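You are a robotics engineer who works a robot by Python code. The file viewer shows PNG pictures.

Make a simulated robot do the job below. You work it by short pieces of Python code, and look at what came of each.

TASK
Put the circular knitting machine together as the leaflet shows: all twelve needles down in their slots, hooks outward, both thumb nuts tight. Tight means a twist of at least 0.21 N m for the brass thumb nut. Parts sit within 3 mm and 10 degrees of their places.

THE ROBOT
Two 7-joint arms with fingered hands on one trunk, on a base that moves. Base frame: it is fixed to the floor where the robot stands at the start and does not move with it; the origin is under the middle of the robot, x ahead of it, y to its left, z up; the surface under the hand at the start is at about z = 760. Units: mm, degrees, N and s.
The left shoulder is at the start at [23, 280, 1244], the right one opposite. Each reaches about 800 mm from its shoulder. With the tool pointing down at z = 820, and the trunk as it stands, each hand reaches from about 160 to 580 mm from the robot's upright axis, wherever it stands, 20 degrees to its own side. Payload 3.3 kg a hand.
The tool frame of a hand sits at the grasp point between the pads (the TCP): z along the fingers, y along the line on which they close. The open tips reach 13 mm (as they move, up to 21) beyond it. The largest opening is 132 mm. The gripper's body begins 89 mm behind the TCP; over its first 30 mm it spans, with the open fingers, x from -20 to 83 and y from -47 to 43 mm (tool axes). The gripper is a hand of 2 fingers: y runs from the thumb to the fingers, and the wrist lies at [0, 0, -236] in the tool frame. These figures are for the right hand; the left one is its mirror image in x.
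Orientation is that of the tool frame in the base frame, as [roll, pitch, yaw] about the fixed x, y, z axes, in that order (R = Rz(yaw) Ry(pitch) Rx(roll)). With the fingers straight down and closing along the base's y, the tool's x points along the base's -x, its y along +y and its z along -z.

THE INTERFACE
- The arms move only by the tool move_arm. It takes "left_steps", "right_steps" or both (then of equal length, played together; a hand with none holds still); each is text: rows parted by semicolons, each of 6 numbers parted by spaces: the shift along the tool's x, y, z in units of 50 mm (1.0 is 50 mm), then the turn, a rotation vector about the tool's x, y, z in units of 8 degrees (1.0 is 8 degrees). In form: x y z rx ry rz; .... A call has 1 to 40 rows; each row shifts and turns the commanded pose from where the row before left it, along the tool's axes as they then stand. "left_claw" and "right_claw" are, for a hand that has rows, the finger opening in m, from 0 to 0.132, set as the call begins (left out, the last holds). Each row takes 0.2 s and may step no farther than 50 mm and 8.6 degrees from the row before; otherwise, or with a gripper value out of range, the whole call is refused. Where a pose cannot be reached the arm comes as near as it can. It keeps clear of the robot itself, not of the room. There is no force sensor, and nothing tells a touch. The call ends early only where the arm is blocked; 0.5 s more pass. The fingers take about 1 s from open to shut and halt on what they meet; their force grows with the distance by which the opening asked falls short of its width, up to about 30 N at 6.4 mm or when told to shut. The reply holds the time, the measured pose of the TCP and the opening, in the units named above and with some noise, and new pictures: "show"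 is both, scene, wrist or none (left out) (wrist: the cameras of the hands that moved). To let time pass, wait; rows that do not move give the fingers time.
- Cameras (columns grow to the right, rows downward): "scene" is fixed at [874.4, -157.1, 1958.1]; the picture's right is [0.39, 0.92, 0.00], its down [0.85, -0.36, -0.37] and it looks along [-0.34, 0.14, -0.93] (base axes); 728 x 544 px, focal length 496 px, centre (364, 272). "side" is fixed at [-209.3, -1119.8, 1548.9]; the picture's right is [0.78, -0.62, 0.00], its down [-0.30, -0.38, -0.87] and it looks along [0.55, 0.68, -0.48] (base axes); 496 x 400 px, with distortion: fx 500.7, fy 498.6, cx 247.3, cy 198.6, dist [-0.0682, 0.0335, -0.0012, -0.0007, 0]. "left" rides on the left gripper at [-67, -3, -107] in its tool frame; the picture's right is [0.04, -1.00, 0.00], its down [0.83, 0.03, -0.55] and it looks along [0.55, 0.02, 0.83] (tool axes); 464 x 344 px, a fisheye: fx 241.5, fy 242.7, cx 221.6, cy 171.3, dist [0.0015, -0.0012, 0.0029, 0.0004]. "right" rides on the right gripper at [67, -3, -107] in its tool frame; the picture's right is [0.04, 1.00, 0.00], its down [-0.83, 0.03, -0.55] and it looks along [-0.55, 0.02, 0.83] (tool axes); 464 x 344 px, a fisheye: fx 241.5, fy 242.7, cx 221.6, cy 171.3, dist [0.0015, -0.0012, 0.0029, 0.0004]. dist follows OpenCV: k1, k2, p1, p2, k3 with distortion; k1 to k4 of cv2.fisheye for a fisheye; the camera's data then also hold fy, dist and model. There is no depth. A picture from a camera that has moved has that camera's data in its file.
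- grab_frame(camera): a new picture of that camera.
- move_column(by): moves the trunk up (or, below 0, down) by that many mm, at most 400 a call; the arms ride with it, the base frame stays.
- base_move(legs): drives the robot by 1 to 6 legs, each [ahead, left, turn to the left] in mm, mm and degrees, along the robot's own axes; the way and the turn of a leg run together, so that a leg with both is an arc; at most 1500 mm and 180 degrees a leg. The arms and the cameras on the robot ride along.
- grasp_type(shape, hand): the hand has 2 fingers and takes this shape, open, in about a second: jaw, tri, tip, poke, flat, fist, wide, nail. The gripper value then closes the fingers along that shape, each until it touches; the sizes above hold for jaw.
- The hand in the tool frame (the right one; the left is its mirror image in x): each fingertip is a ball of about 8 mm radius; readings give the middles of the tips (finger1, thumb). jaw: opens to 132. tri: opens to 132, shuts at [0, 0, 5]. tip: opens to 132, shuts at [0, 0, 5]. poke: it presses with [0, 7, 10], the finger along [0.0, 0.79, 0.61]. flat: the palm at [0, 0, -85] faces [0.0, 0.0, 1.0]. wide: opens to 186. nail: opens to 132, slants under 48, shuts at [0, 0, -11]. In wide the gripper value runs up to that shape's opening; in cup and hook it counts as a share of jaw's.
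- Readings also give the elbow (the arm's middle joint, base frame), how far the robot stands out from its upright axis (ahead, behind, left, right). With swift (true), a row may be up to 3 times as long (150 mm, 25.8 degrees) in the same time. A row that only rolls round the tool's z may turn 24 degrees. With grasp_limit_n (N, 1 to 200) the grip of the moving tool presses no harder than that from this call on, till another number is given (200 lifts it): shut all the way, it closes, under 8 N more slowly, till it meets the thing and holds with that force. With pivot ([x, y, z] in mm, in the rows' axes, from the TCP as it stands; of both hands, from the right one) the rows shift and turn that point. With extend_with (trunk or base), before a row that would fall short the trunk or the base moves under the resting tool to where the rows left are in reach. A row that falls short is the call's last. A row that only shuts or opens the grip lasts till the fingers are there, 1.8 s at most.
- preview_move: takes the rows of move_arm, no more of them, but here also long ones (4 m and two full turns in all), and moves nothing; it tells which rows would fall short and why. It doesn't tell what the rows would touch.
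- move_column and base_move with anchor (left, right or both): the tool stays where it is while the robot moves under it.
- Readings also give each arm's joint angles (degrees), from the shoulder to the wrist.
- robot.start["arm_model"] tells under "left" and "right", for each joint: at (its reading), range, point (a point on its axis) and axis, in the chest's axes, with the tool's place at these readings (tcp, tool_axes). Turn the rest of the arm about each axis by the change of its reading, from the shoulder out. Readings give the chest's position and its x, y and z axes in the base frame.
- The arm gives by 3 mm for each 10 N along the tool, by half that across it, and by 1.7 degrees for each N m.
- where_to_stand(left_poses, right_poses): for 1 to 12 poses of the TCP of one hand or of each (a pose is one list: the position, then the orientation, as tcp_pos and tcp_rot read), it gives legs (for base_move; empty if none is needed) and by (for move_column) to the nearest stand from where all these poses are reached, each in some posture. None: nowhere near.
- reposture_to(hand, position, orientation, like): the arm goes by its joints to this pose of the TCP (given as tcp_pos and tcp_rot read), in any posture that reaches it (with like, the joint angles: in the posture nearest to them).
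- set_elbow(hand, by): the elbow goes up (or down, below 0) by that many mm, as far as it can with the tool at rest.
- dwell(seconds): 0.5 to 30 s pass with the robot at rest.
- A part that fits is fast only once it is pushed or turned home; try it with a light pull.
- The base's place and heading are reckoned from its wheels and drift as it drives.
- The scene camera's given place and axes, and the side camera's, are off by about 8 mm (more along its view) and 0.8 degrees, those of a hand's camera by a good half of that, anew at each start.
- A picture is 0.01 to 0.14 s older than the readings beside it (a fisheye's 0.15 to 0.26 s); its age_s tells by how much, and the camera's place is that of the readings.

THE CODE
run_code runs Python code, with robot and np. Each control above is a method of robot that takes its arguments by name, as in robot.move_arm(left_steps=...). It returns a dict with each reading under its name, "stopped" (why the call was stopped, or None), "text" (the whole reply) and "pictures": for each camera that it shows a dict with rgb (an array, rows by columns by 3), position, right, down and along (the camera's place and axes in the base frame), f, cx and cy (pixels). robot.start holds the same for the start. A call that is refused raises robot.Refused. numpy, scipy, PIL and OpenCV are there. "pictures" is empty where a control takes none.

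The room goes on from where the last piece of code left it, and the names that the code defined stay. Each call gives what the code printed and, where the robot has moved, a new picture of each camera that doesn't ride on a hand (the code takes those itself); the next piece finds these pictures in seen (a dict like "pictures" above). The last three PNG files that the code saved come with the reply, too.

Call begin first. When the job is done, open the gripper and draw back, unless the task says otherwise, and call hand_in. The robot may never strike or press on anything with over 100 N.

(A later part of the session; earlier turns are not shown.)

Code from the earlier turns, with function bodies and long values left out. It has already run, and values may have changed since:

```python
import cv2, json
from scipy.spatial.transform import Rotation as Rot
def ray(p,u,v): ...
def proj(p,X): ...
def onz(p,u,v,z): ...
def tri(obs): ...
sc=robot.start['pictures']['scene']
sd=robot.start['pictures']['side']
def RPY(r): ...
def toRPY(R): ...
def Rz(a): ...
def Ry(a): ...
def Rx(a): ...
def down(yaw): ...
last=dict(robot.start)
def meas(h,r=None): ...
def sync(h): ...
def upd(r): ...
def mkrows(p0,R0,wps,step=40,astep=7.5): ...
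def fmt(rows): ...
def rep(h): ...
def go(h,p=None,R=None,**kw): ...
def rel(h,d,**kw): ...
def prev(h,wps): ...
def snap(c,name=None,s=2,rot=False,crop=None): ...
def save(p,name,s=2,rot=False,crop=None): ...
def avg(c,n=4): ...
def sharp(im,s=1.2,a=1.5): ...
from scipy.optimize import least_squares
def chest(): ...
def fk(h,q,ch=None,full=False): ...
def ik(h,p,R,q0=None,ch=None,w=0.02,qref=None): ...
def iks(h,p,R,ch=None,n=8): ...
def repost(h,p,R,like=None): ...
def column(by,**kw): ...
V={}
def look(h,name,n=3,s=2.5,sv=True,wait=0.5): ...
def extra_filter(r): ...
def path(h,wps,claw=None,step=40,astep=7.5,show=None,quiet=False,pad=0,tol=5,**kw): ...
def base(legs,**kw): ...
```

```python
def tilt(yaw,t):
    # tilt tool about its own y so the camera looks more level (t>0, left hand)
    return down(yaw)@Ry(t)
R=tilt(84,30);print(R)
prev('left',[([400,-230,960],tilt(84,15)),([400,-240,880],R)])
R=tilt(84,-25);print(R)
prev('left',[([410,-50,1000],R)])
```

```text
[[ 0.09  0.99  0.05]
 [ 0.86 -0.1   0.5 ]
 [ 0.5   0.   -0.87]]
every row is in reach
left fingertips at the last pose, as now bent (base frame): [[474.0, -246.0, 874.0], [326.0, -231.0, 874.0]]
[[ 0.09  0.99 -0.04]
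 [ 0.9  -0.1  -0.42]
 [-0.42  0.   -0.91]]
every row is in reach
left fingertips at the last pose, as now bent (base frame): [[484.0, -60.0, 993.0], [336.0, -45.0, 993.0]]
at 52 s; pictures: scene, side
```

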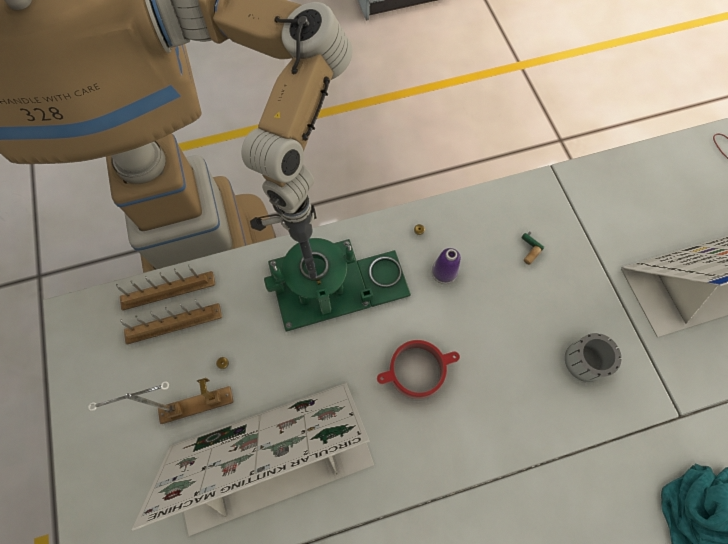

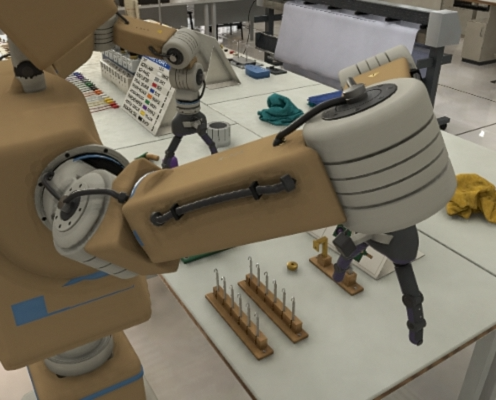

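```python
OBS={}
def ob(view,d,s=3):
    for k,(U,W) in d.items(): OBS.setdefault(k,{})[view]=((U+.5)/s-.5,(W+.5)/s-.5)
ob('m1',dict(sFR=(868,42),sBL=(474,396),sBR=(850,383),cFR=(890,20),cBL=(459,412),cBR=(869,400),eFL=(221,89),eBL=(264,319),stL=(371,372),stR=(944,351),kF=(650,180),kB=(659,401),fs=(641,46),ms=(393,93),n1=(168,402),n2=(1186,15),r1=(1109,399),r2=(1140,250)))
ob('m2',dict(sBL=(481,23),sBR=(526,434),sFR=(868,424),cBL=(457,4),cBR=(509,450),cFR=(885,440),stR=(672,602),kB=(538,284),kF=(790,275),fs=(968,326),n2=(900,664),r1=(555,661),r2=(696,661),lug=(1288,138)))
ob('m3',dict(sBR=(444,106),sBL=(902,94),sFR=(490,451),cBR=(420,86),cBL=(922,70),cFR=(473,466),eBL=(1106,231),stR=(371,386),stL=(997,370),kB=(679,179),kF=(684,417),fs=(689,597),ms=(908,451),n1=(1240,186),r1=(152,160),r2=(187,323),lug=(814,749),cone=(1325,499)))
ob('m4',dict(sFR=(425,69),sBR=(829,47),sBL=(815,455),cFR=(402,48),cBR=(853,22),cBL=(833,468),eFL=(498,628),eBL=(710,624),stR=(646,54),stL=(672,636),kF=(541,329),kB=(786,319),fs=(369,395),ms=(494,510),n1=(764,717),lug=(137,488),cone=(564,869)))
DELTA={'left':np.zeros(6),'right':np.zeros(6)}
def cam(p,d=None):
    # corrected camera; d: translation (camera axes) and rotvec in degrees (camera axes)
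    if d is None: d=DELTA[p['hand']]
    C=np.c_[p['right'],p['down'],p['along']]; u,_,vt=np.linalg.svd(C); C=u@vt
    q=dict(p); q['position']=p['position']+C@d[:3]
    C=C@Rot.from_rotvec(np.radians(d[3:6])).as_matrix()
    q['right'],q['down'],q['along']=C.T
    return q
def ba(hand,views,verbose=True):
    names=[k for k in OBS if sum(v in views for v in OBS[k])>=2]
    X0=[tri([(cam(V[v]),*uv) for v,uv in OBS[k].items() if v in views])[0] for k in names]
    def f(x):
        d=x[:6];res=[d[:3]/4*0.3,d[3:]/0.45*0.3]
        cs={v:cam(V[v],d) for v in views}
        for i,k in enumerate(names):
            for v,uv in OBS[k].items():
                if v in views: res.append(proj(cs[v],x[6+3*i:9+3*i])[0]-uv)
        return np.concatenate(res)
    s=least_squares(f,np.r_[DELTA[hand],np.ravel(X0)],loss='soft_l1',f_scale=0.7)
    cov=np.linalg.inv(s.jac.T@s.jac)*np.mean(s.fun**2)
    print('delta',s.x[:6],'sd',np.sqrt(np.diag(cov))[:6],'rms',np.sqrt(np.mean(s.fun[6:]**2)))
    DELTA[hand]=s.x[:6]
    P={k:s.x[6+3*i:9+3*i] for i,k in enumerate(names)}
    if verbose:
        for k in names: print(k,P[k],[ (v,(proj(cam(V[v]),P[k])[0]-uv).round(1).tolist()) for v,uv in OBS[k].items() if v in views])
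    return P
P=ba('left',['m1','m2','m3','m4'])
```

```text
delta [-0.72 -1.57 -4.54  0.06  0.08 -0.26] sd [0.83 3.55 5.17 0.1  0.34 0.51] rms 0.4179296720895795
sFR [ 504.31 -197.2   768.53] [('m1', [-0.1, -0.2]), ('m2', [-0.2, -0.1]), ('m3', [-0.0, 0.9]), ('m4', [0.5, -0.2])]
sBL [350.72  22.53 770.03] [('m1', [-0.3, 0.2]), ('m2', [-0.1, -0.1]), ('m3', [-0.1, 0.3]), ('m4', [0.1, -0.3])]
sBR [ 329.05 -178.07  768.63] [('m1', [0.3, 0.1]), ('m2', [0.1, -0.5]), ('m3', [0.0, 0.4]), ('m4', [0.5, -0.1])]
cFR [ 515.14 -210.97  762.55] [('m1', [0.0, -0.1]), ('m2', [-0.3, -0.2]), ('m3', [0.2, 1.0]), ('m4', [0.3, -0.3])]
cBL [340.07  35.33 763.48] [('m1', [0.1, 0.2]), ('m2', [-0.2, -0.3]), ('m3', [0.1, 0.5]), ('m4', [0.1, -0.5])]
cBR [ 316.02 -189.14  763.55] [('m1', [-0.1, -0.2]), ('m2', [0.2, -0.1]), ('m3', [-0.3, 0.0]), ('m4', [0.3, 0.2])]
eFL [547.43 115.29 773.1 ] [('m1', [0.2, -0.2]), ('m4', [0.2, 0.2])]
eBL [418.27 134.93 764.92] [('m1', [-0.1, 0.1]), ('m3', [0.1, 0.2]), ('m4', [0.1, -0.4])]
stL [423.57   2.96 915.72] [('m1', [-0.9, -0.1]), ('m3', [-0.7, 0.2]), ('m4', [1.0, -0.0])]
stR [ 404.79 -175.35  915.26] [('m1', [-0.8, -0.3]), ('m2', [0.2, -0.1]), ('m3', [-0.4, 0.6]), ('m4', [1.3, -0.2])]
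kF [457.68 -90.39 853.77] [('m1', [-0.6, -0.2]), ('m2', [0.1, 0.3]), ('m3', [-0.1, 0.1]), ('m4', [0.4, -0.1])]
kB [370.95 -81.09 853.23] [('m1', [-0.5, -0.6]), ('m2', [-0.1, 0.0]), ('m3', [-0.6, 0.2]), ('m4', [0.6, 0.2])]
fs [503.3 -95.5 903.7] [('m1', [-0.9, -0.3]), ('m2', [-0.2, 0.2]), ('m3', [-0.2, 1.1]), ('m4', [1.6, -0.5])]
ms [512.57  12.06 804.03] [('m1', [0.4, -0.4]), ('m3', [0.3, 0.3]), ('m4', [0.9, 0.1])]
n1 [388.49 220.28 773.42] [('m1', [-0.1, -0.2]), ('m3', [-0.1, 0.2]), ('m4', [0.9, 0.0])]
n2 [ 531.89 -385.12  764.21] [('m1', [-0.3, -0.4]), ('m2', [-0.5, 0.5])]
r1 [ 304.37 -342.99  766.76] [('m1', [-0.3, -0.4]), ('m2', [-0.4, 0.2]), ('m3', [-0.2, 0.1])]
r2 [ 396.05 -352.74  768.04] [('m1', [-0.2, -0.1]), ('m2', [-0.1, -0.1]), ('m3', [-0.3, 0.1])]
lug [723.08 -38.2  809.54] [('m2', [-0.0, -0.3]), ('m3', [-0.2, 1.3]), ('m4', [0.5, -0.3])]
cone [524.42 233.83 873.23] [('m3', [0.2, 0.3]), ('m4', [0.2, -0.4])]
at 52 s; pictures: none, as the robot has not moved
```

```python
go('left',[410,-50,1000],tilt(84,-25)); look('left','m5',s=3)
path('left',[([400,-230,980],tilt(84,15)),([400,-250,890],tilt(84,35))]); look('left','m6',s=3)
```

```text
left pos [411.4 -50.9 995.4] rot [-180.    25.2   83.7] err [ 1.4 -0.9 -4.6] aerr [-0.2   0.02 -0.3 ] open 131.8 q [ 110.   56. -121.   78.  -68.   37.  114.] t 53.0
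PROBLEM None ["left hand out of reach, approached as far as the arm can: row 9 (row 9: the arm would meet the robot's body; short by 20.0 mm and 4.0 degrees)"]
left pos [ 400.7 -246.3  908.9] rot [-179.8  -30.2   84. ] err [ 0.7  3.7 18.9] aerr [-4.76  0.67  0.11] open 131.8 q [  95.  -16. -134.   57.  -83.   18.  159.] t 56.5
Traceback (most recent call last):
  File "code21", line 3, in <module>
    path('left',[([400,-230,980],tilt(84,15)),([400,-250,890],tilt(84,35))]); look('left','m6',s=3)
    ~~~~^^^^^^^^^^^^^^^^^^^^^^^^^^^^^^^^^^^^^^^^^^^^^^^^^^^^^^^^^^^^^^^^^^^^
  File "code15", line 27, in path
    print('PROBLEM',r['stopped'],extra); rep(h); sync(h); raise RuntimeError('move fell short')
                                                          ^^^^^^^^^^^^^^^^^^^^^^^^^^^^^^^^^^^^^
RuntimeError: move fell short
at 57 s; pictures: scene, side, m5.png
```

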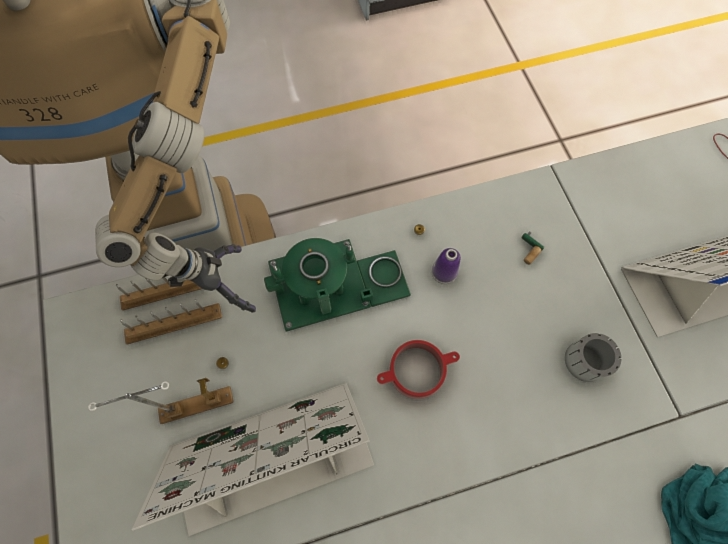

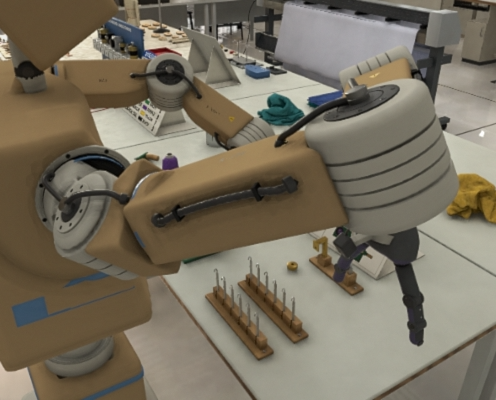

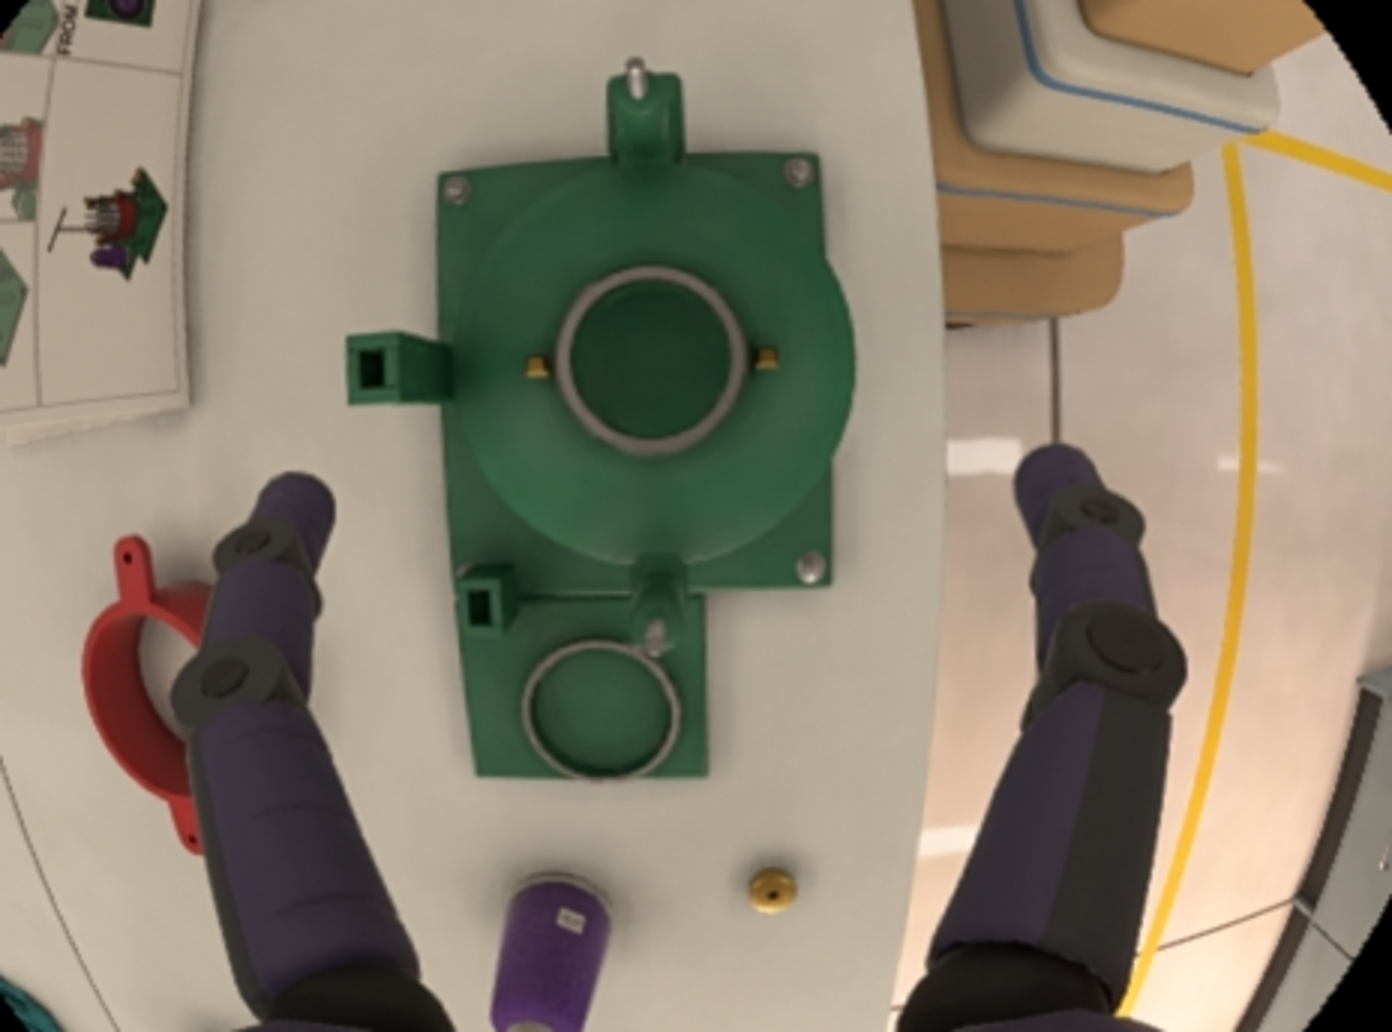

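```python
p=look('left','m6',s=3)
save(p,'m6c',8,True,(170,60,290,200))
```

```text
at 57 s; pictures: scene, side, m6.png, m6c.png
```

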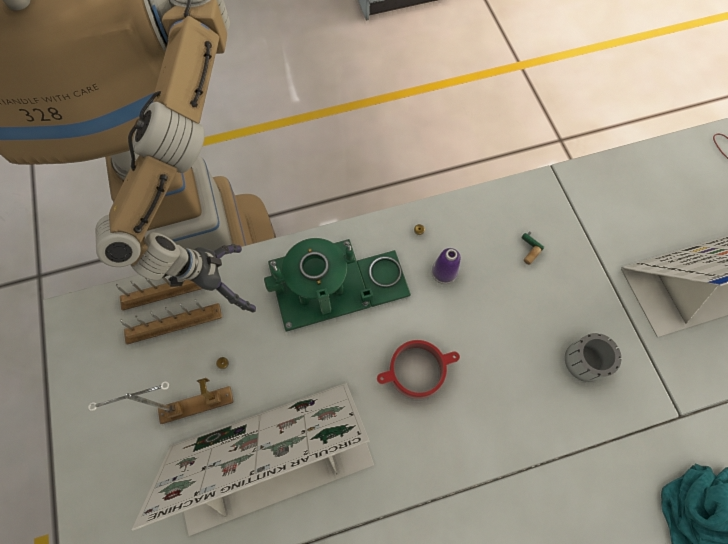

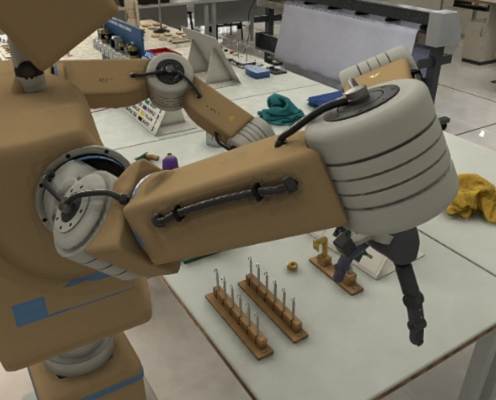

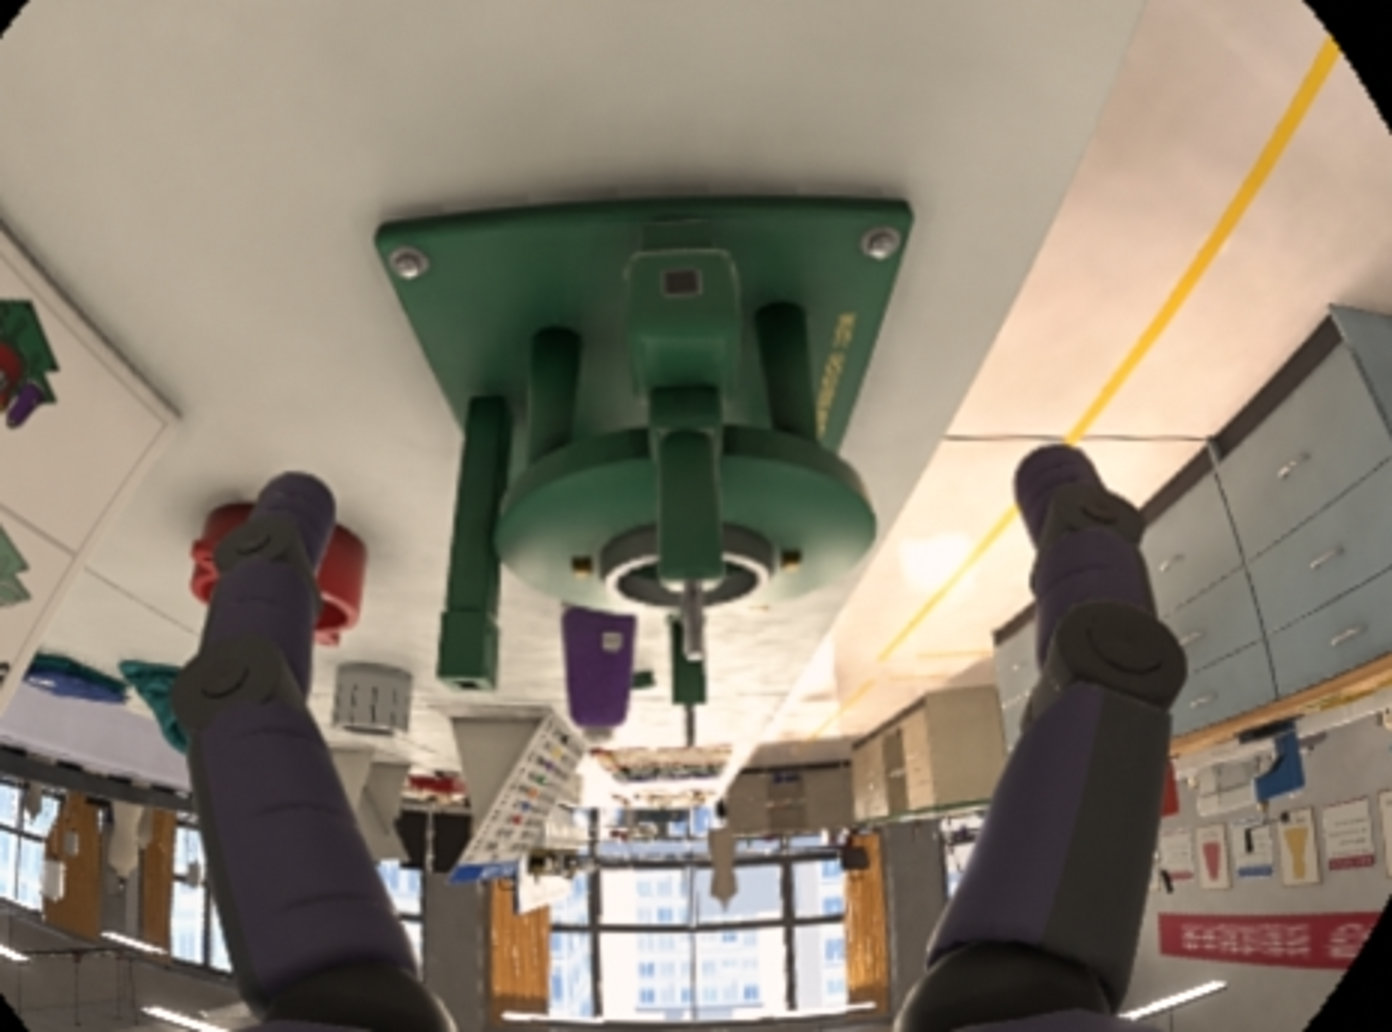

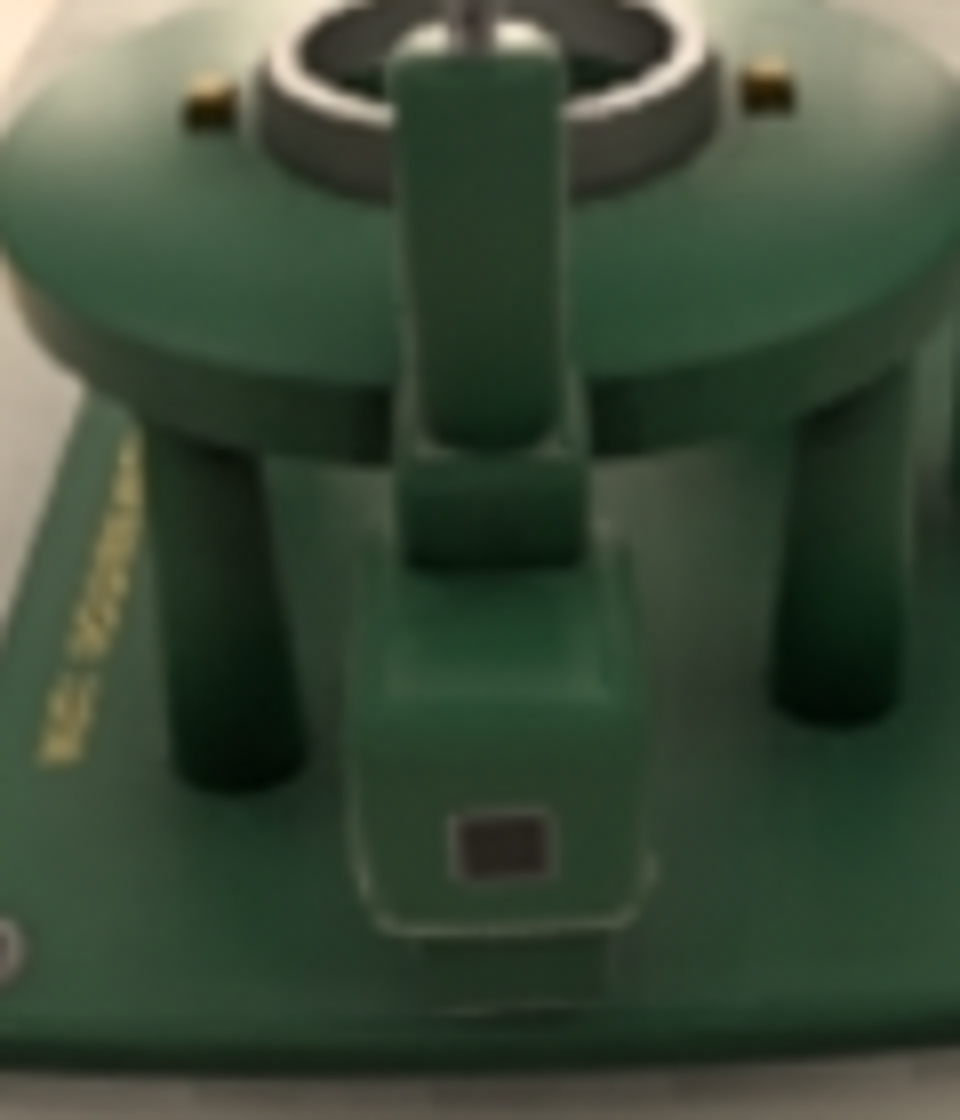

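```python
ob('m5',dict(sFR=(456,190),sBR=(799,172),sBL=(811,567),cFR=(439,173),cBR=(818,153),cBL=(831,587),eFL=(477,776),eBL=(708,776),stR=(635,66),stL=(655,640),kF=(538,366),kB=(767,358),fs=(372,369),ms=(479,607),n1=(773,895),lug=(128,558)))
ob('m6',dict(sFR=(408,263),sBR=(880,243),stR=(694,656),kF=(582,566),kB=(791,559),fs=(465,683)))
P=ba('left',['m1','m2','m3','m4','m5','m6'])
path('left',[([400,-250,960],tilt(84,10)),([380,-300,960],down(84)),([370,-330,960],down(-6))])
look('left','r1',s=3)
```

```text
delta [-0.17 -1.26 -5.23 -0.06 -0.27  0.28] sd [0.51 0.75 1.45 0.09 0.13 0.16] rms 0.5478934119301468
sFR [ 501.99 -196.87  773.54] [('m1', [0.0, 0.0]), ('m2', [-0.2, 0.1]), ('m3', [0.2, 1.0]), ('m4', [0.6, 0.1]), ('m5', [-0.8, -0.0]), ('m6', [0.2, -0.2])]
sBL [352.27  22.16 773.65] [('m1', [0.0, 0.2]), ('m2', [-0.2, 0.0]), ('m3', [-0.0, 0.2]), ('m4', [0.4, -0.5]), ('m5', [-0.7, 0.5])]
sBR [ 328.71 -176.13  773.57] [('m1', [0.4, 0.5]), ('m2', [0.0, -0.3]), ('m3', [0.1, 0.4]), ('m4', [1.0, 0.1]), ('m5', [-0.5, 0.1]), ('m6', [-0.1, -0.1])]
cFR [ 512.74 -211.26  765.89] [('m1', [0.2, 0.1]), ('m2', [-0.4, -0.2]), ('m3', [0.3, 0.8]), ('m4', [0.6, -0.5]), ('m5', [-0.9, 0.3])]
cBL [341.8   35.23 766.97] [('m1', [0.3, 0.2]), ('m2', [-0.4, -0.3]), ('m3', [0.3, 0.4]), ('m4', [0.4, -0.5]), ('m5', [-0.7, -0.1])]
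cBR [ 315.56 -187.29  767.39] [('m1', [0.1, -0.1]), ('m2', [0.2, -0.0]), ('m3', [-0.3, -0.1]), ('m4', [0.7, 0.2]), ('m5', [-0.5, 0.2])]
eFL [549.64 116.71 770.82] [('m1', [-0.2, -0.0]), ('m4', [1.2, -0.1]), ('m5', [-0.7, -0.1])]
eBL [420.4  132.94 768.73] [('m1', [0.1, 0.3]), ('m3', [0.3, 0.0]), ('m4', [0.4, -0.5]), ('m5', [-1.1, 0.2])]
stL [424.17   1.93 917.76] [('m1', [-0.1, 0.3]), ('m3', [-0.8, 0.1]), ('m4', [1.6, -0.3]), ('m5', [-1.4, 1.3])]
stR [ 403.92 -174.5   917.97] [('m1', [-0.6, 0.1]), ('m2', [0.4, 0.3]), ('m3', [-0.1, 1.1]), ('m4', [1.7, 0.4]), ('m5', [-1.8, -0.5]), ('m6', [0.7, -0.7])]
kF [457.46 -90.91 855.07] [('m1', [-0.3, -0.4]), ('m2', [0.1, 0.1]), ('m3', [0.1, -0.3]), ('m4', [0.8, -0.4]), ('m5', [-1.5, -0.0]), ('m6', [0.4, 0.2])]
kB [370.99 -80.6  855.05] [('m1', [-0.2, -0.6]), ('m2', [-0.2, -0.1]), ('m3', [-0.3, -0.1]), ('m4', [1.1, 0.1]), ('m5', [-1.0, -0.1]), ('m6', [0.0, 0.1])]
fs [503.05 -96.51 904.52] [('m1', [-0.5, -0.5]), ('m2', [-0.1, -0.1]), ('m3', [-0.0, 0.6]), ('m4', [2.0, -0.8]), ('m5', [-1.0, -0.3]), ('m6', [1.4, 0.0])]
ms [512.66  10.07 807.28] [('m1', [0.7, -0.2]), ('m3', [0.4, 0.1]), ('m4', [1.2, 0.0]), ('m5', [-0.5, 0.1])]
n1 [391.75 217.81 777.31] [('m1', [0.1, 0.0]), ('m3', [0.1, 0.1]), ('m4', [1.2, -0.2]), ('m5', [-0.6, 0.1])]
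n2 [ 527.32 -382.27  769.73] [('m1', [-0.2, -0.3]), ('m2', [-0.3, 0.3])]
r1 [ 302.48 -339.37  770.95] [('m1', [-0.3, -0.3]), ('m2', [-0.3, 0.1]), ('m3', [-0.2, 0.1])]
r2 [ 393.21 -350.31  771.9 ] [('m1', [-0.1, 0.0]), ('m2', [-0.0, -0.2]), ('m3', [-0.2, 0.1])]
lug [720.69 -41.84 812.55] [('m2', [-0.2, -0.4]), ('m3', [-0.1, 0.8]), ('m4', [1.0, -0.2]), ('m5', [-0.6, -0.2])]
cone [527.81 231.31 875.24] [('m3', [0.3, 0.4]), ('m4', [0.2, -0.6])]
left pos [ 370.6 -330.9  959.2] rot [-179.6    0.1   -6.2] err [ 0.6 -0.9 -0.8] aerr [ 0.41  0.06 -0.2 ] open 131.8 q [ 112.    3. -124.   90.  -57.   20.   87.] t 61.5
at 62 s; pictures: scene, side, r1.png
```

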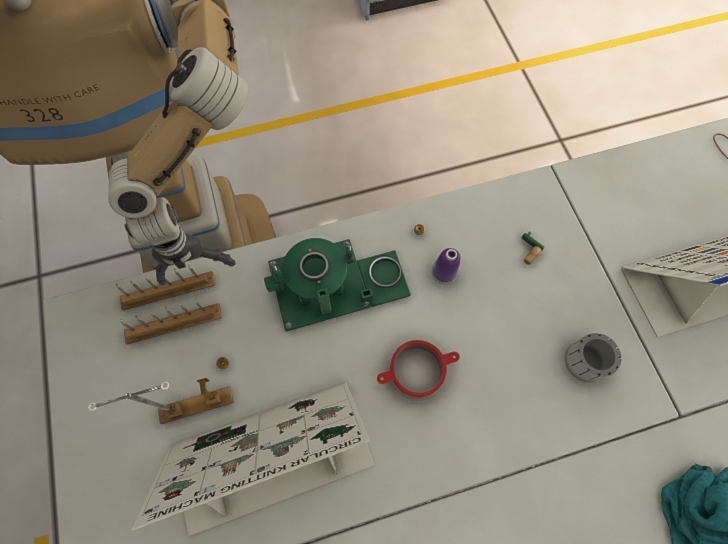

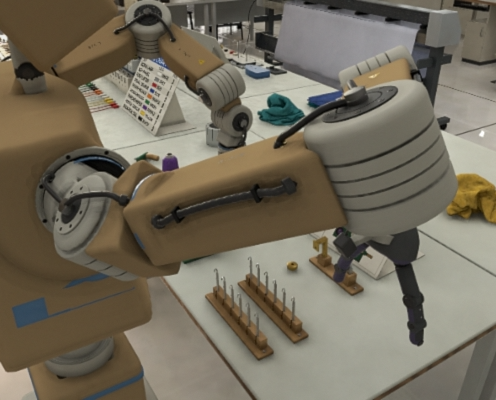

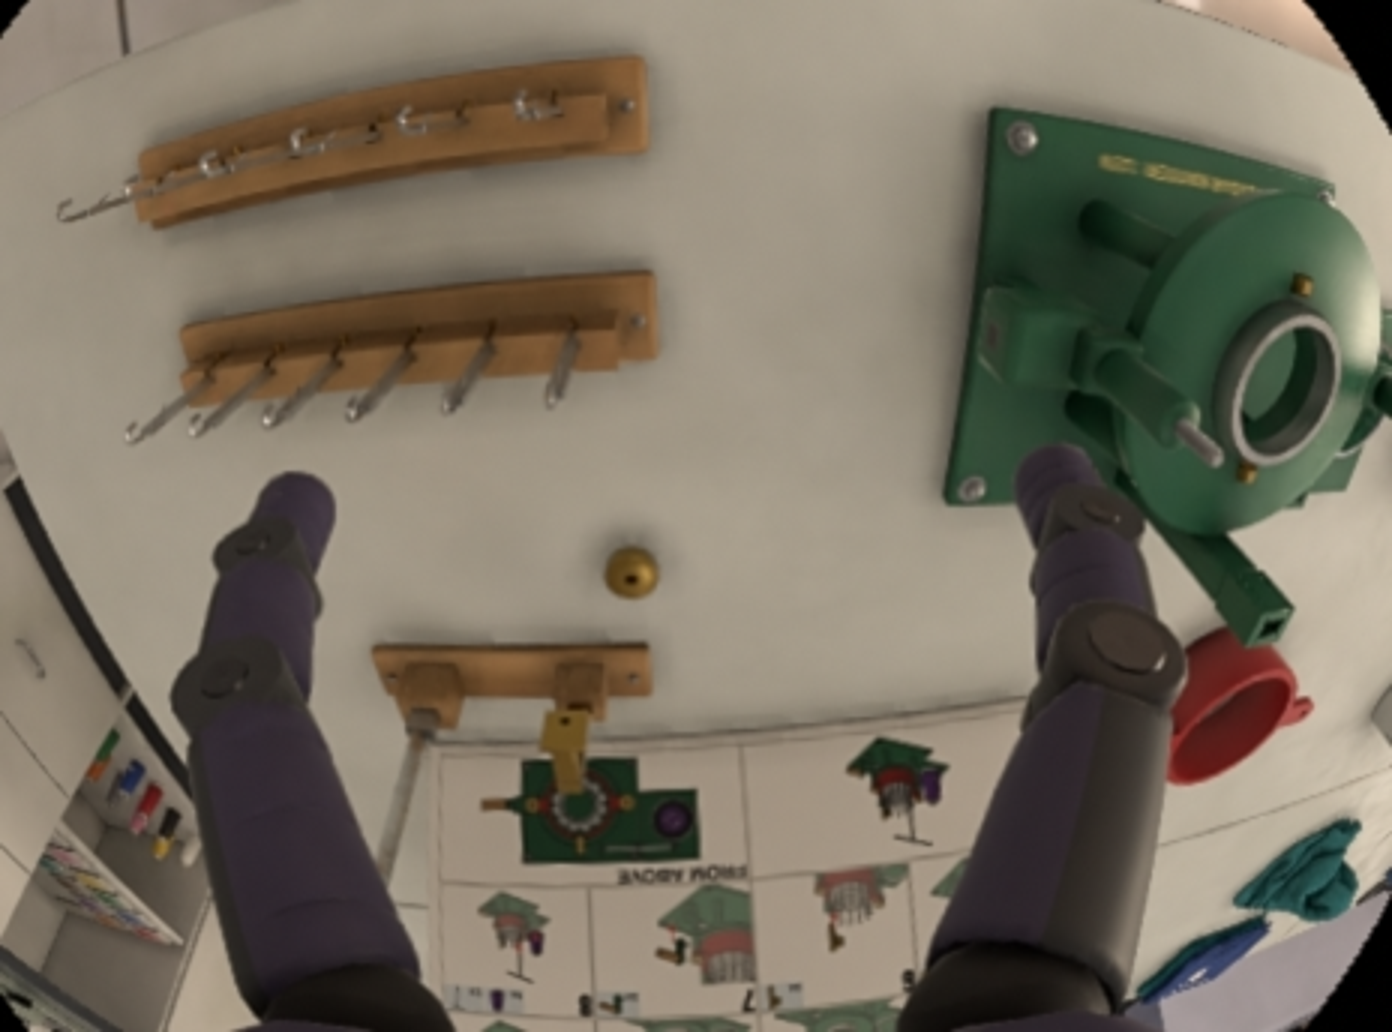

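```python
ob('r1',dict(sFR=(972,489),sBR=(1022,137),cFR=(944,505),cBR=(992,108),stR=(1216,459),kF=(1247,473),kB=(1302,284),fs=(1271,626),n2=(631,579),r1=(628,105),r2=(638,321)))
ps=[];ts=[]
for i in range(8):
    r=upd(robot.dwell(seconds=0.5)); ts.append(np.r_[r['left_tcp_pos'],r['left_tcp_rot']])
    for j in range(2):
        p=robot.grab_frame(camera='left')['pictures']['left']; ps.append(p)
print(np.array(ts))
g0=cv2.cvtColor(ps[0]['rgb'],cv2.COLOR_RGB2GRAY).astype(np.float32)[:150]
for p in ps:
    g=cv2.cvtColor(p['rgb'],cv2.COLOR_RGB2GRAY).astype(np.float32)[:150]
    print(p['position'],p['along']*1000,p['right']*1000,np.array(cv2.phaseCorrelate(g0,g)[0]),np.abs(g-g0).mean())
```

```text
[[ 370.6 -330.9  959.2 -179.6    0.    -6.2]
 [ 370.6 -330.9  959.2 -179.6    0.    -6.2]
 [ 370.6 -330.9  959.2 -179.6    0.    -6.2]
 [ 370.6 -330.9  959.2 -179.6    0.    -6.2]
 [ 370.6 -330.9  959.2 -179.6    0.    -6.2]
 [ 370.6 -330.9  959.2 -179.6    0.    -6.2]
 [ 370.6 -330.9  959.2 -179.6    0.    -6.2]
 [ 370.6 -330.9  959.2 -179.6    0.    -6.2]]
[ 303.3 -321.4 1066.7] [ 546.6  -75.  -834.1] [148.1 989.    8.1] [0. 0.] 0.0
[ 303.3 -321.4 1066.7] [ 546.6  -75.  -834.1] [148.1 989.    8.1] [-0.01 -0.01] 7.0124426
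[ 303.3 -321.4 1066.7] [ 546.6  -75.  -834. ] [148.1 989.    8.1] [0.01 0.  ] 12.390359
[ 303.3 -321.4 1066.7] [ 546.6  -75.  -834. ] [148.1 989.    8.1] [ 0. -0.] 2.4160058
[ 303.3 -321.4 1066.7] [ 546.6  -75.  -834. ] [148.1 989.    8.1] [-0.   -0.01] 0.8444109
[ 303.3 -321.4 1066.7] [ 546.6  -75.  -834. ] [148.1 989.    8.1] [ 0.   -0.01] 3.111322
[ 303.3 -321.4 1066.7] [ 546.6  -75.1 -834. ] [148.1 989.    8.1] [-0.   -0.01] 1.2027874
[ 303.3 -321.4 1066.7] [ 546.6  -75.1 -834. ] [148.1 989.    8.1] [0.01 0.01] 7.043793
[ 303.3 -321.4 1066.7] [ 546.6  -75.1 -834.1] [148.2 988.9   8.1] [-0.01 -0.01] 4.701494
[ 303.3 -321.4 1066.7] [ 546.6  -75.1 -834.1] [148.2 988.9   8.1] [-0.   -0.01] 2.9019828
[ 303.3 -321.4 1066.7] [ 546.6  -75.  -834. ] [148.1 989.    8.1] [-0.01  0.  ] 5.4338217
[ 303.3 -321.4 1066.7] [ 546.6  -75.  -834. ] [148.1 989.    8.1] [ 0. -0.] 1.415
[ 303.3 -321.4 1066.7] [ 546.6  -75.  -834. ] [148.1 989.    8.1] [-0.01 -0.01] 1.0655316
[ 303.3 -321.4 1066.7] [ 546.6  -75.  -834. ] [148.1 989.    8.1] [-0.01 -0.01] 0.95738506
[ 303.3 -321.4 1066.7] [ 546.6  -75.1 -834. ] [148.1 989.    8.1] [ 0.   -0.01] 8.891896
[ 303.3 -321.4 1066.7] [ 546.6  -75.1 -834. ] [148.1 989.    8.1] [ 0. -0.] 2.9686062
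at 66 s; pictures: scene, side
```

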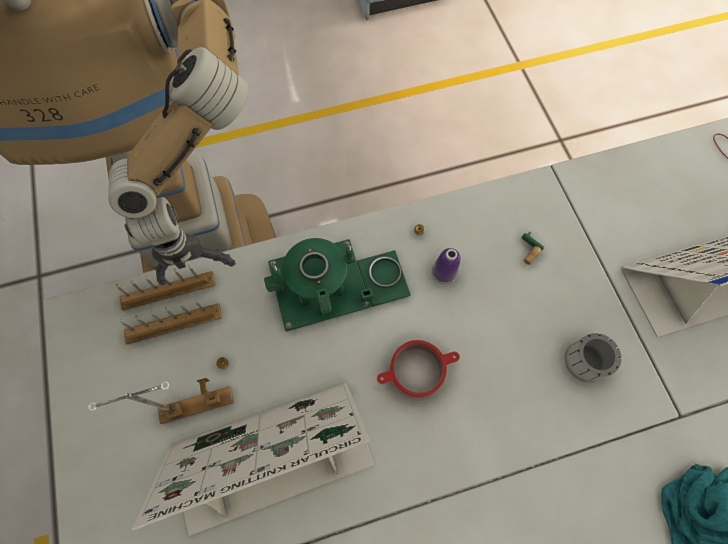

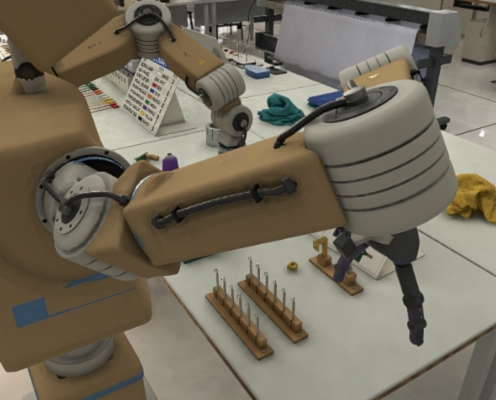

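```python
path('left',[([350,-320,960],down(264)),([350,-325,875],tilt(264,35))])
p=look('left','r2',s=3)
```

```text
left pos [ 350.4 -324.9  873.2] rot [-179.7  -34.6  -96.1] err [ 0.4  0.1 -1.8] aerr [ 0.37 -0.29  0.07] open 131.8 q [  89.   34. -123.   98.  -25.    9.  -26.] t 70.1
at 71 s; pictures: scene, side, r2.png
```

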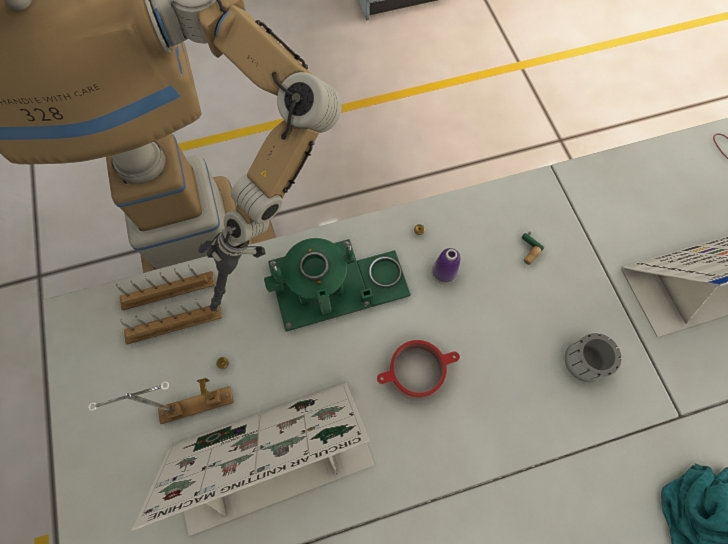

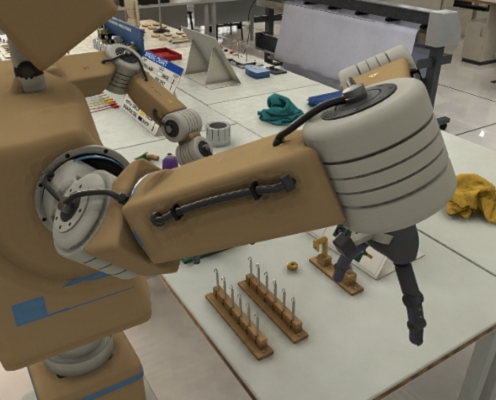

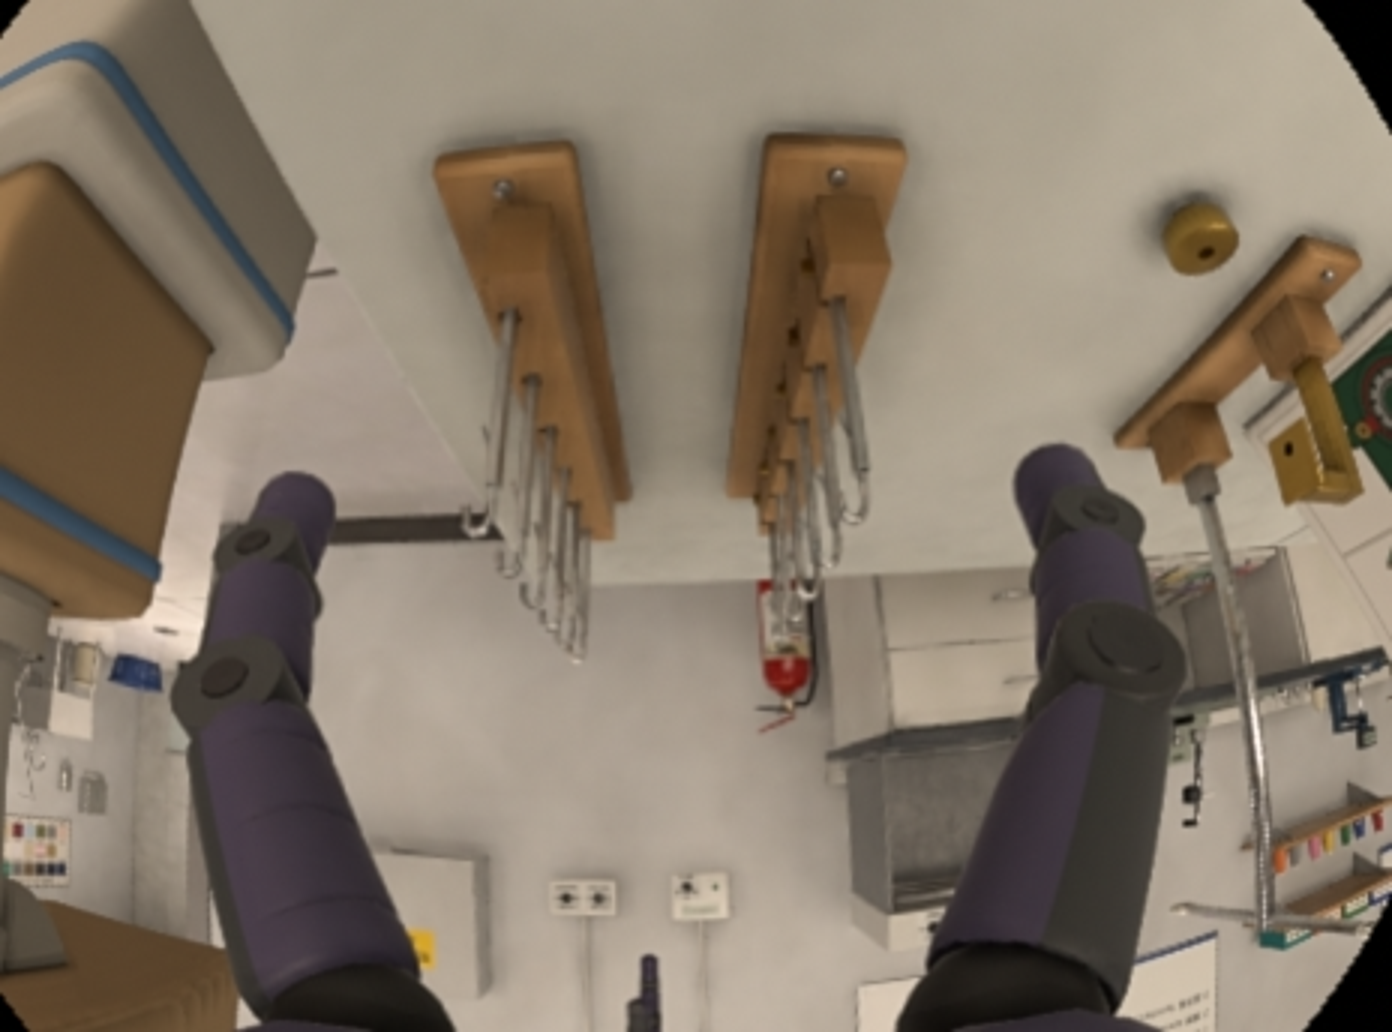

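```python
save(sharp(p['rgb'],1,1),'a',9,True,(140,40,310,190))
ob('r2',dict(r1=(503,189),r2=(838,177),n2=(1207,253)))
path('left',[([350,-325,930],tilt(264,10)),([370,-340,930],down(354))])
prev('left',[([350,-380,900],tilt(354,15))])
print(tri([(cam(V['r2']),479/3,534/3),(cam(V['r1']),522/3,104/3)]))
print(tri([(cam(V['r2']),853/3,521/3),(cam(V['r1']),551/3,403/3)]))
```

```text
left pos [ 370.  -340.1  928.9] rot [-179.9    0.    -6.1] err [-0.  -0.1 -1.1] aerr [ 0.1  -0.01 -0.1 ] open 131.8 q [  98.    4. -110.   83.  -72.    9.   79.] t 74.4
every row is in reach
left fingertips at the last pose, as now bent (base frame): [[343.0, -453.0, 893.0], [359.0, -305.0, 894.0]]
(array([ 296.97, -358.88,  862.79]), [array([-0.34, -0.05]), array([-0.07,  0.29])])
(array([ 388.17, -369.87,  863.12]), [array([0.09, 0.03]), array([-0.01, -0.07])])
at 74 s; pictures: scene, side, a.png
```

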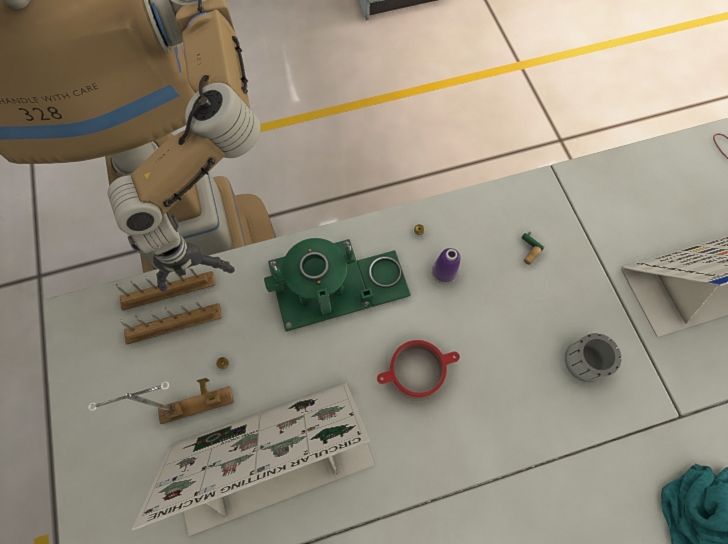

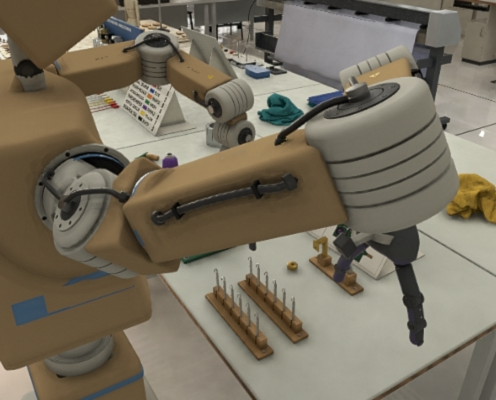

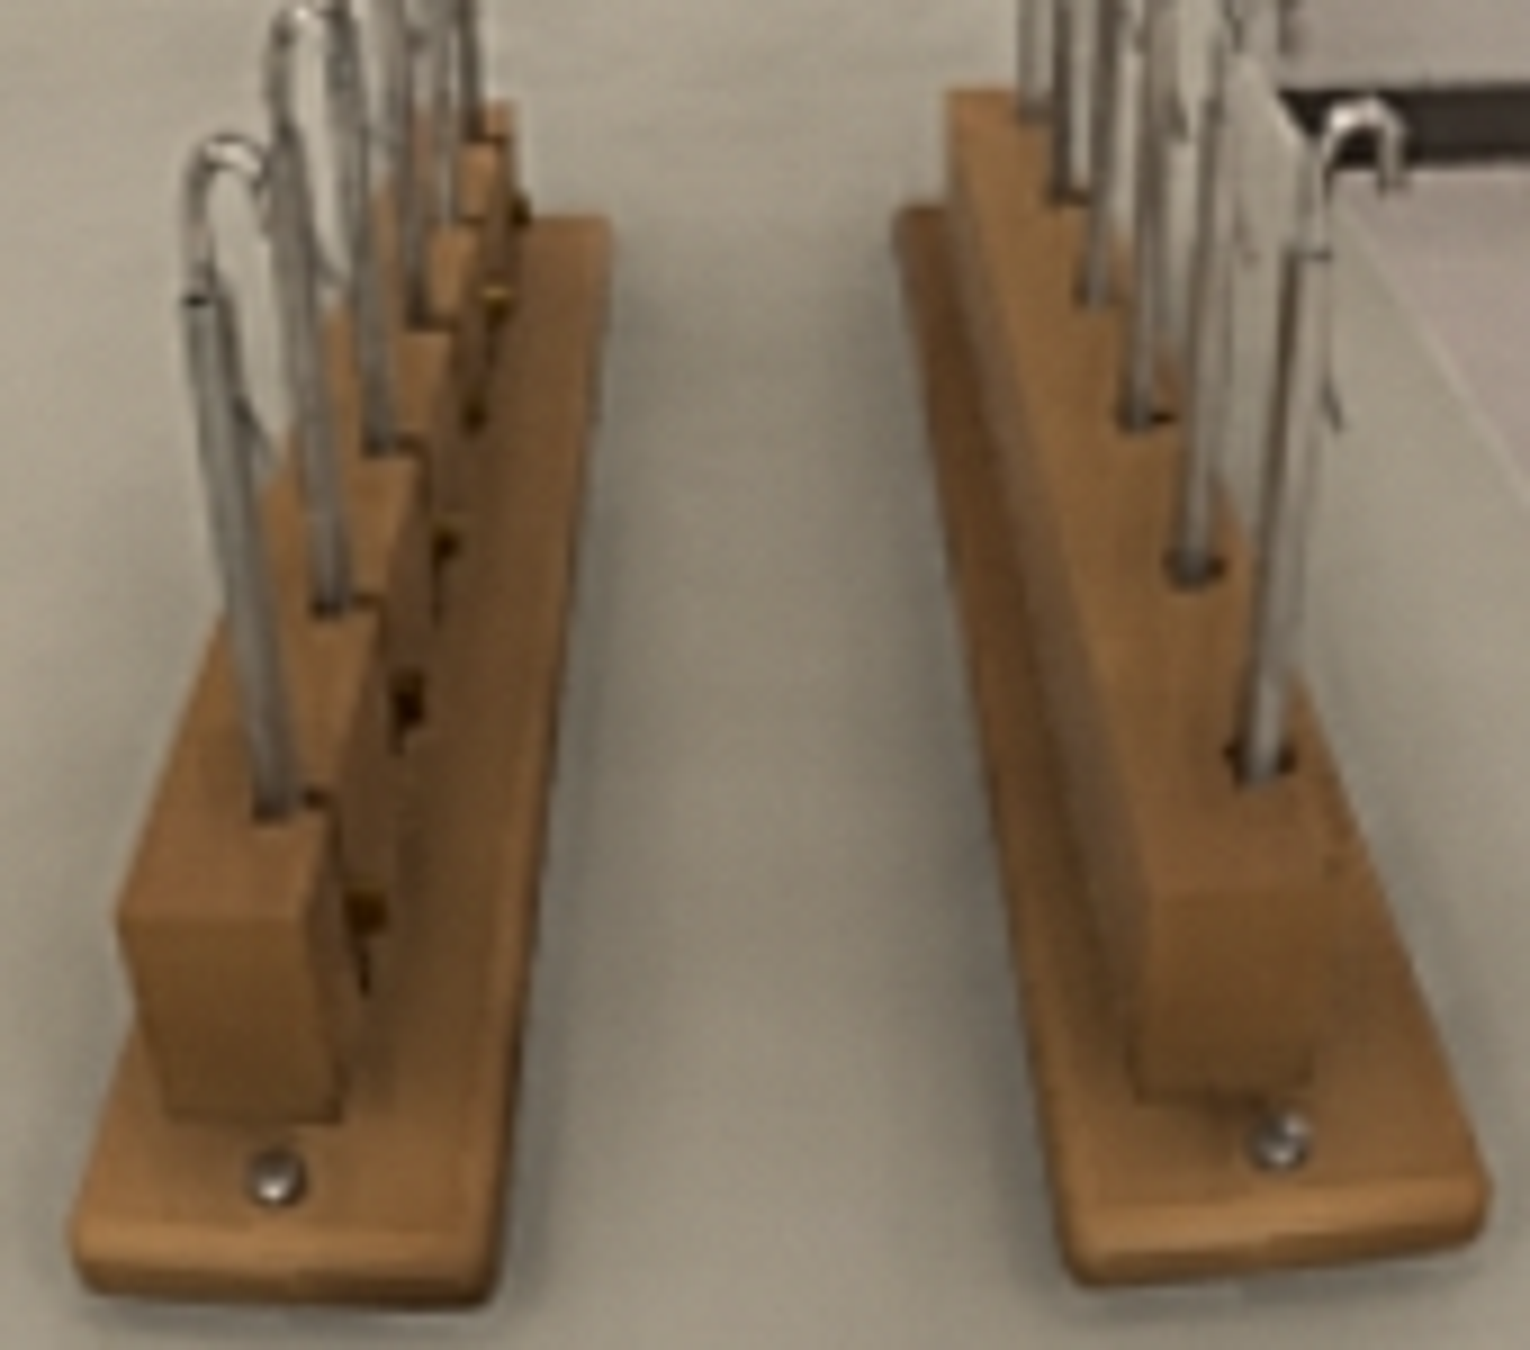

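```python
go('left',[350,-300,1080],down(354))
print(tri([(sc,274,215),(sd,15,362)]))
print(tri([(sc,350,196),(sd,112,322)]))
save(sc,'a',5,False,(220,110,400,270))
save(sd,'b',4,False,(0,200,220,400))
for v,uvs in (('m1',[(0,527),(700,502),(1390,488)]),('m4',[(982,0),(940,450),(820,930)]),('m2',[(327,0),(400,450),(550,915)])):
    for U,W in uvs: print(v,onz(cam(V[v]),U/3,W/3,760))
for pose in ([848,447,800,180,0,180],[848,447,800,180,0,0],list([848,447,800])+list(toRPY(tilt(354,30)))):
    print(robot.where_to_stand(left_poses=[[float(x) for x in pose]])['text'])
```

```text
left pos [ 347.5 -301.3 1079.1] rot [-180.    -0.3   -6.1] err [-2.5 -1.3 -0.9] aerr [-0.03 -0.3  -0.1 ] open 131.8 q [ 126.   13. -112.  101.  -70.   30.   87.] t 75.7
(array([-46.97, -83.67, 525.68]), [array([  3.46, -26.31]), array([34.16,  8.53])])
(array([134.9 ,  75.62, 520.58]), [array([-7.99, 21.52]), array([-22.23, -10.83])])
m1 [327.26 498.37 760.  ]
m1 [258.58 -87.51 760.  ]
m1 [ 181.86 -708.55  760.  ]
m4 [ 250.19 -198.1   760.  ]
m4 [278.4   38.21 760.  ]
m4 [349.29 643.37 760.  ]
m2 [280.31  57.45 760.  ]
m2 [ 251.   -180.97  760.  ]
m2 [ 186.01 -745.23  760.  ]
legs: [[150.0, 675.0, 0.0], [0.0, 0.0, -60.0]]
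by: -200.0
legs: [[150.0, 675.0, 0.0], [0.0, 0.0, -60.0]]
by: -200.0
legs: [[150.0, 675.0, 0.0], [0.0, 0.0, -15.0]]
by: -200.0
at 76 s; pictures: scene, side, a.png, b.png
```

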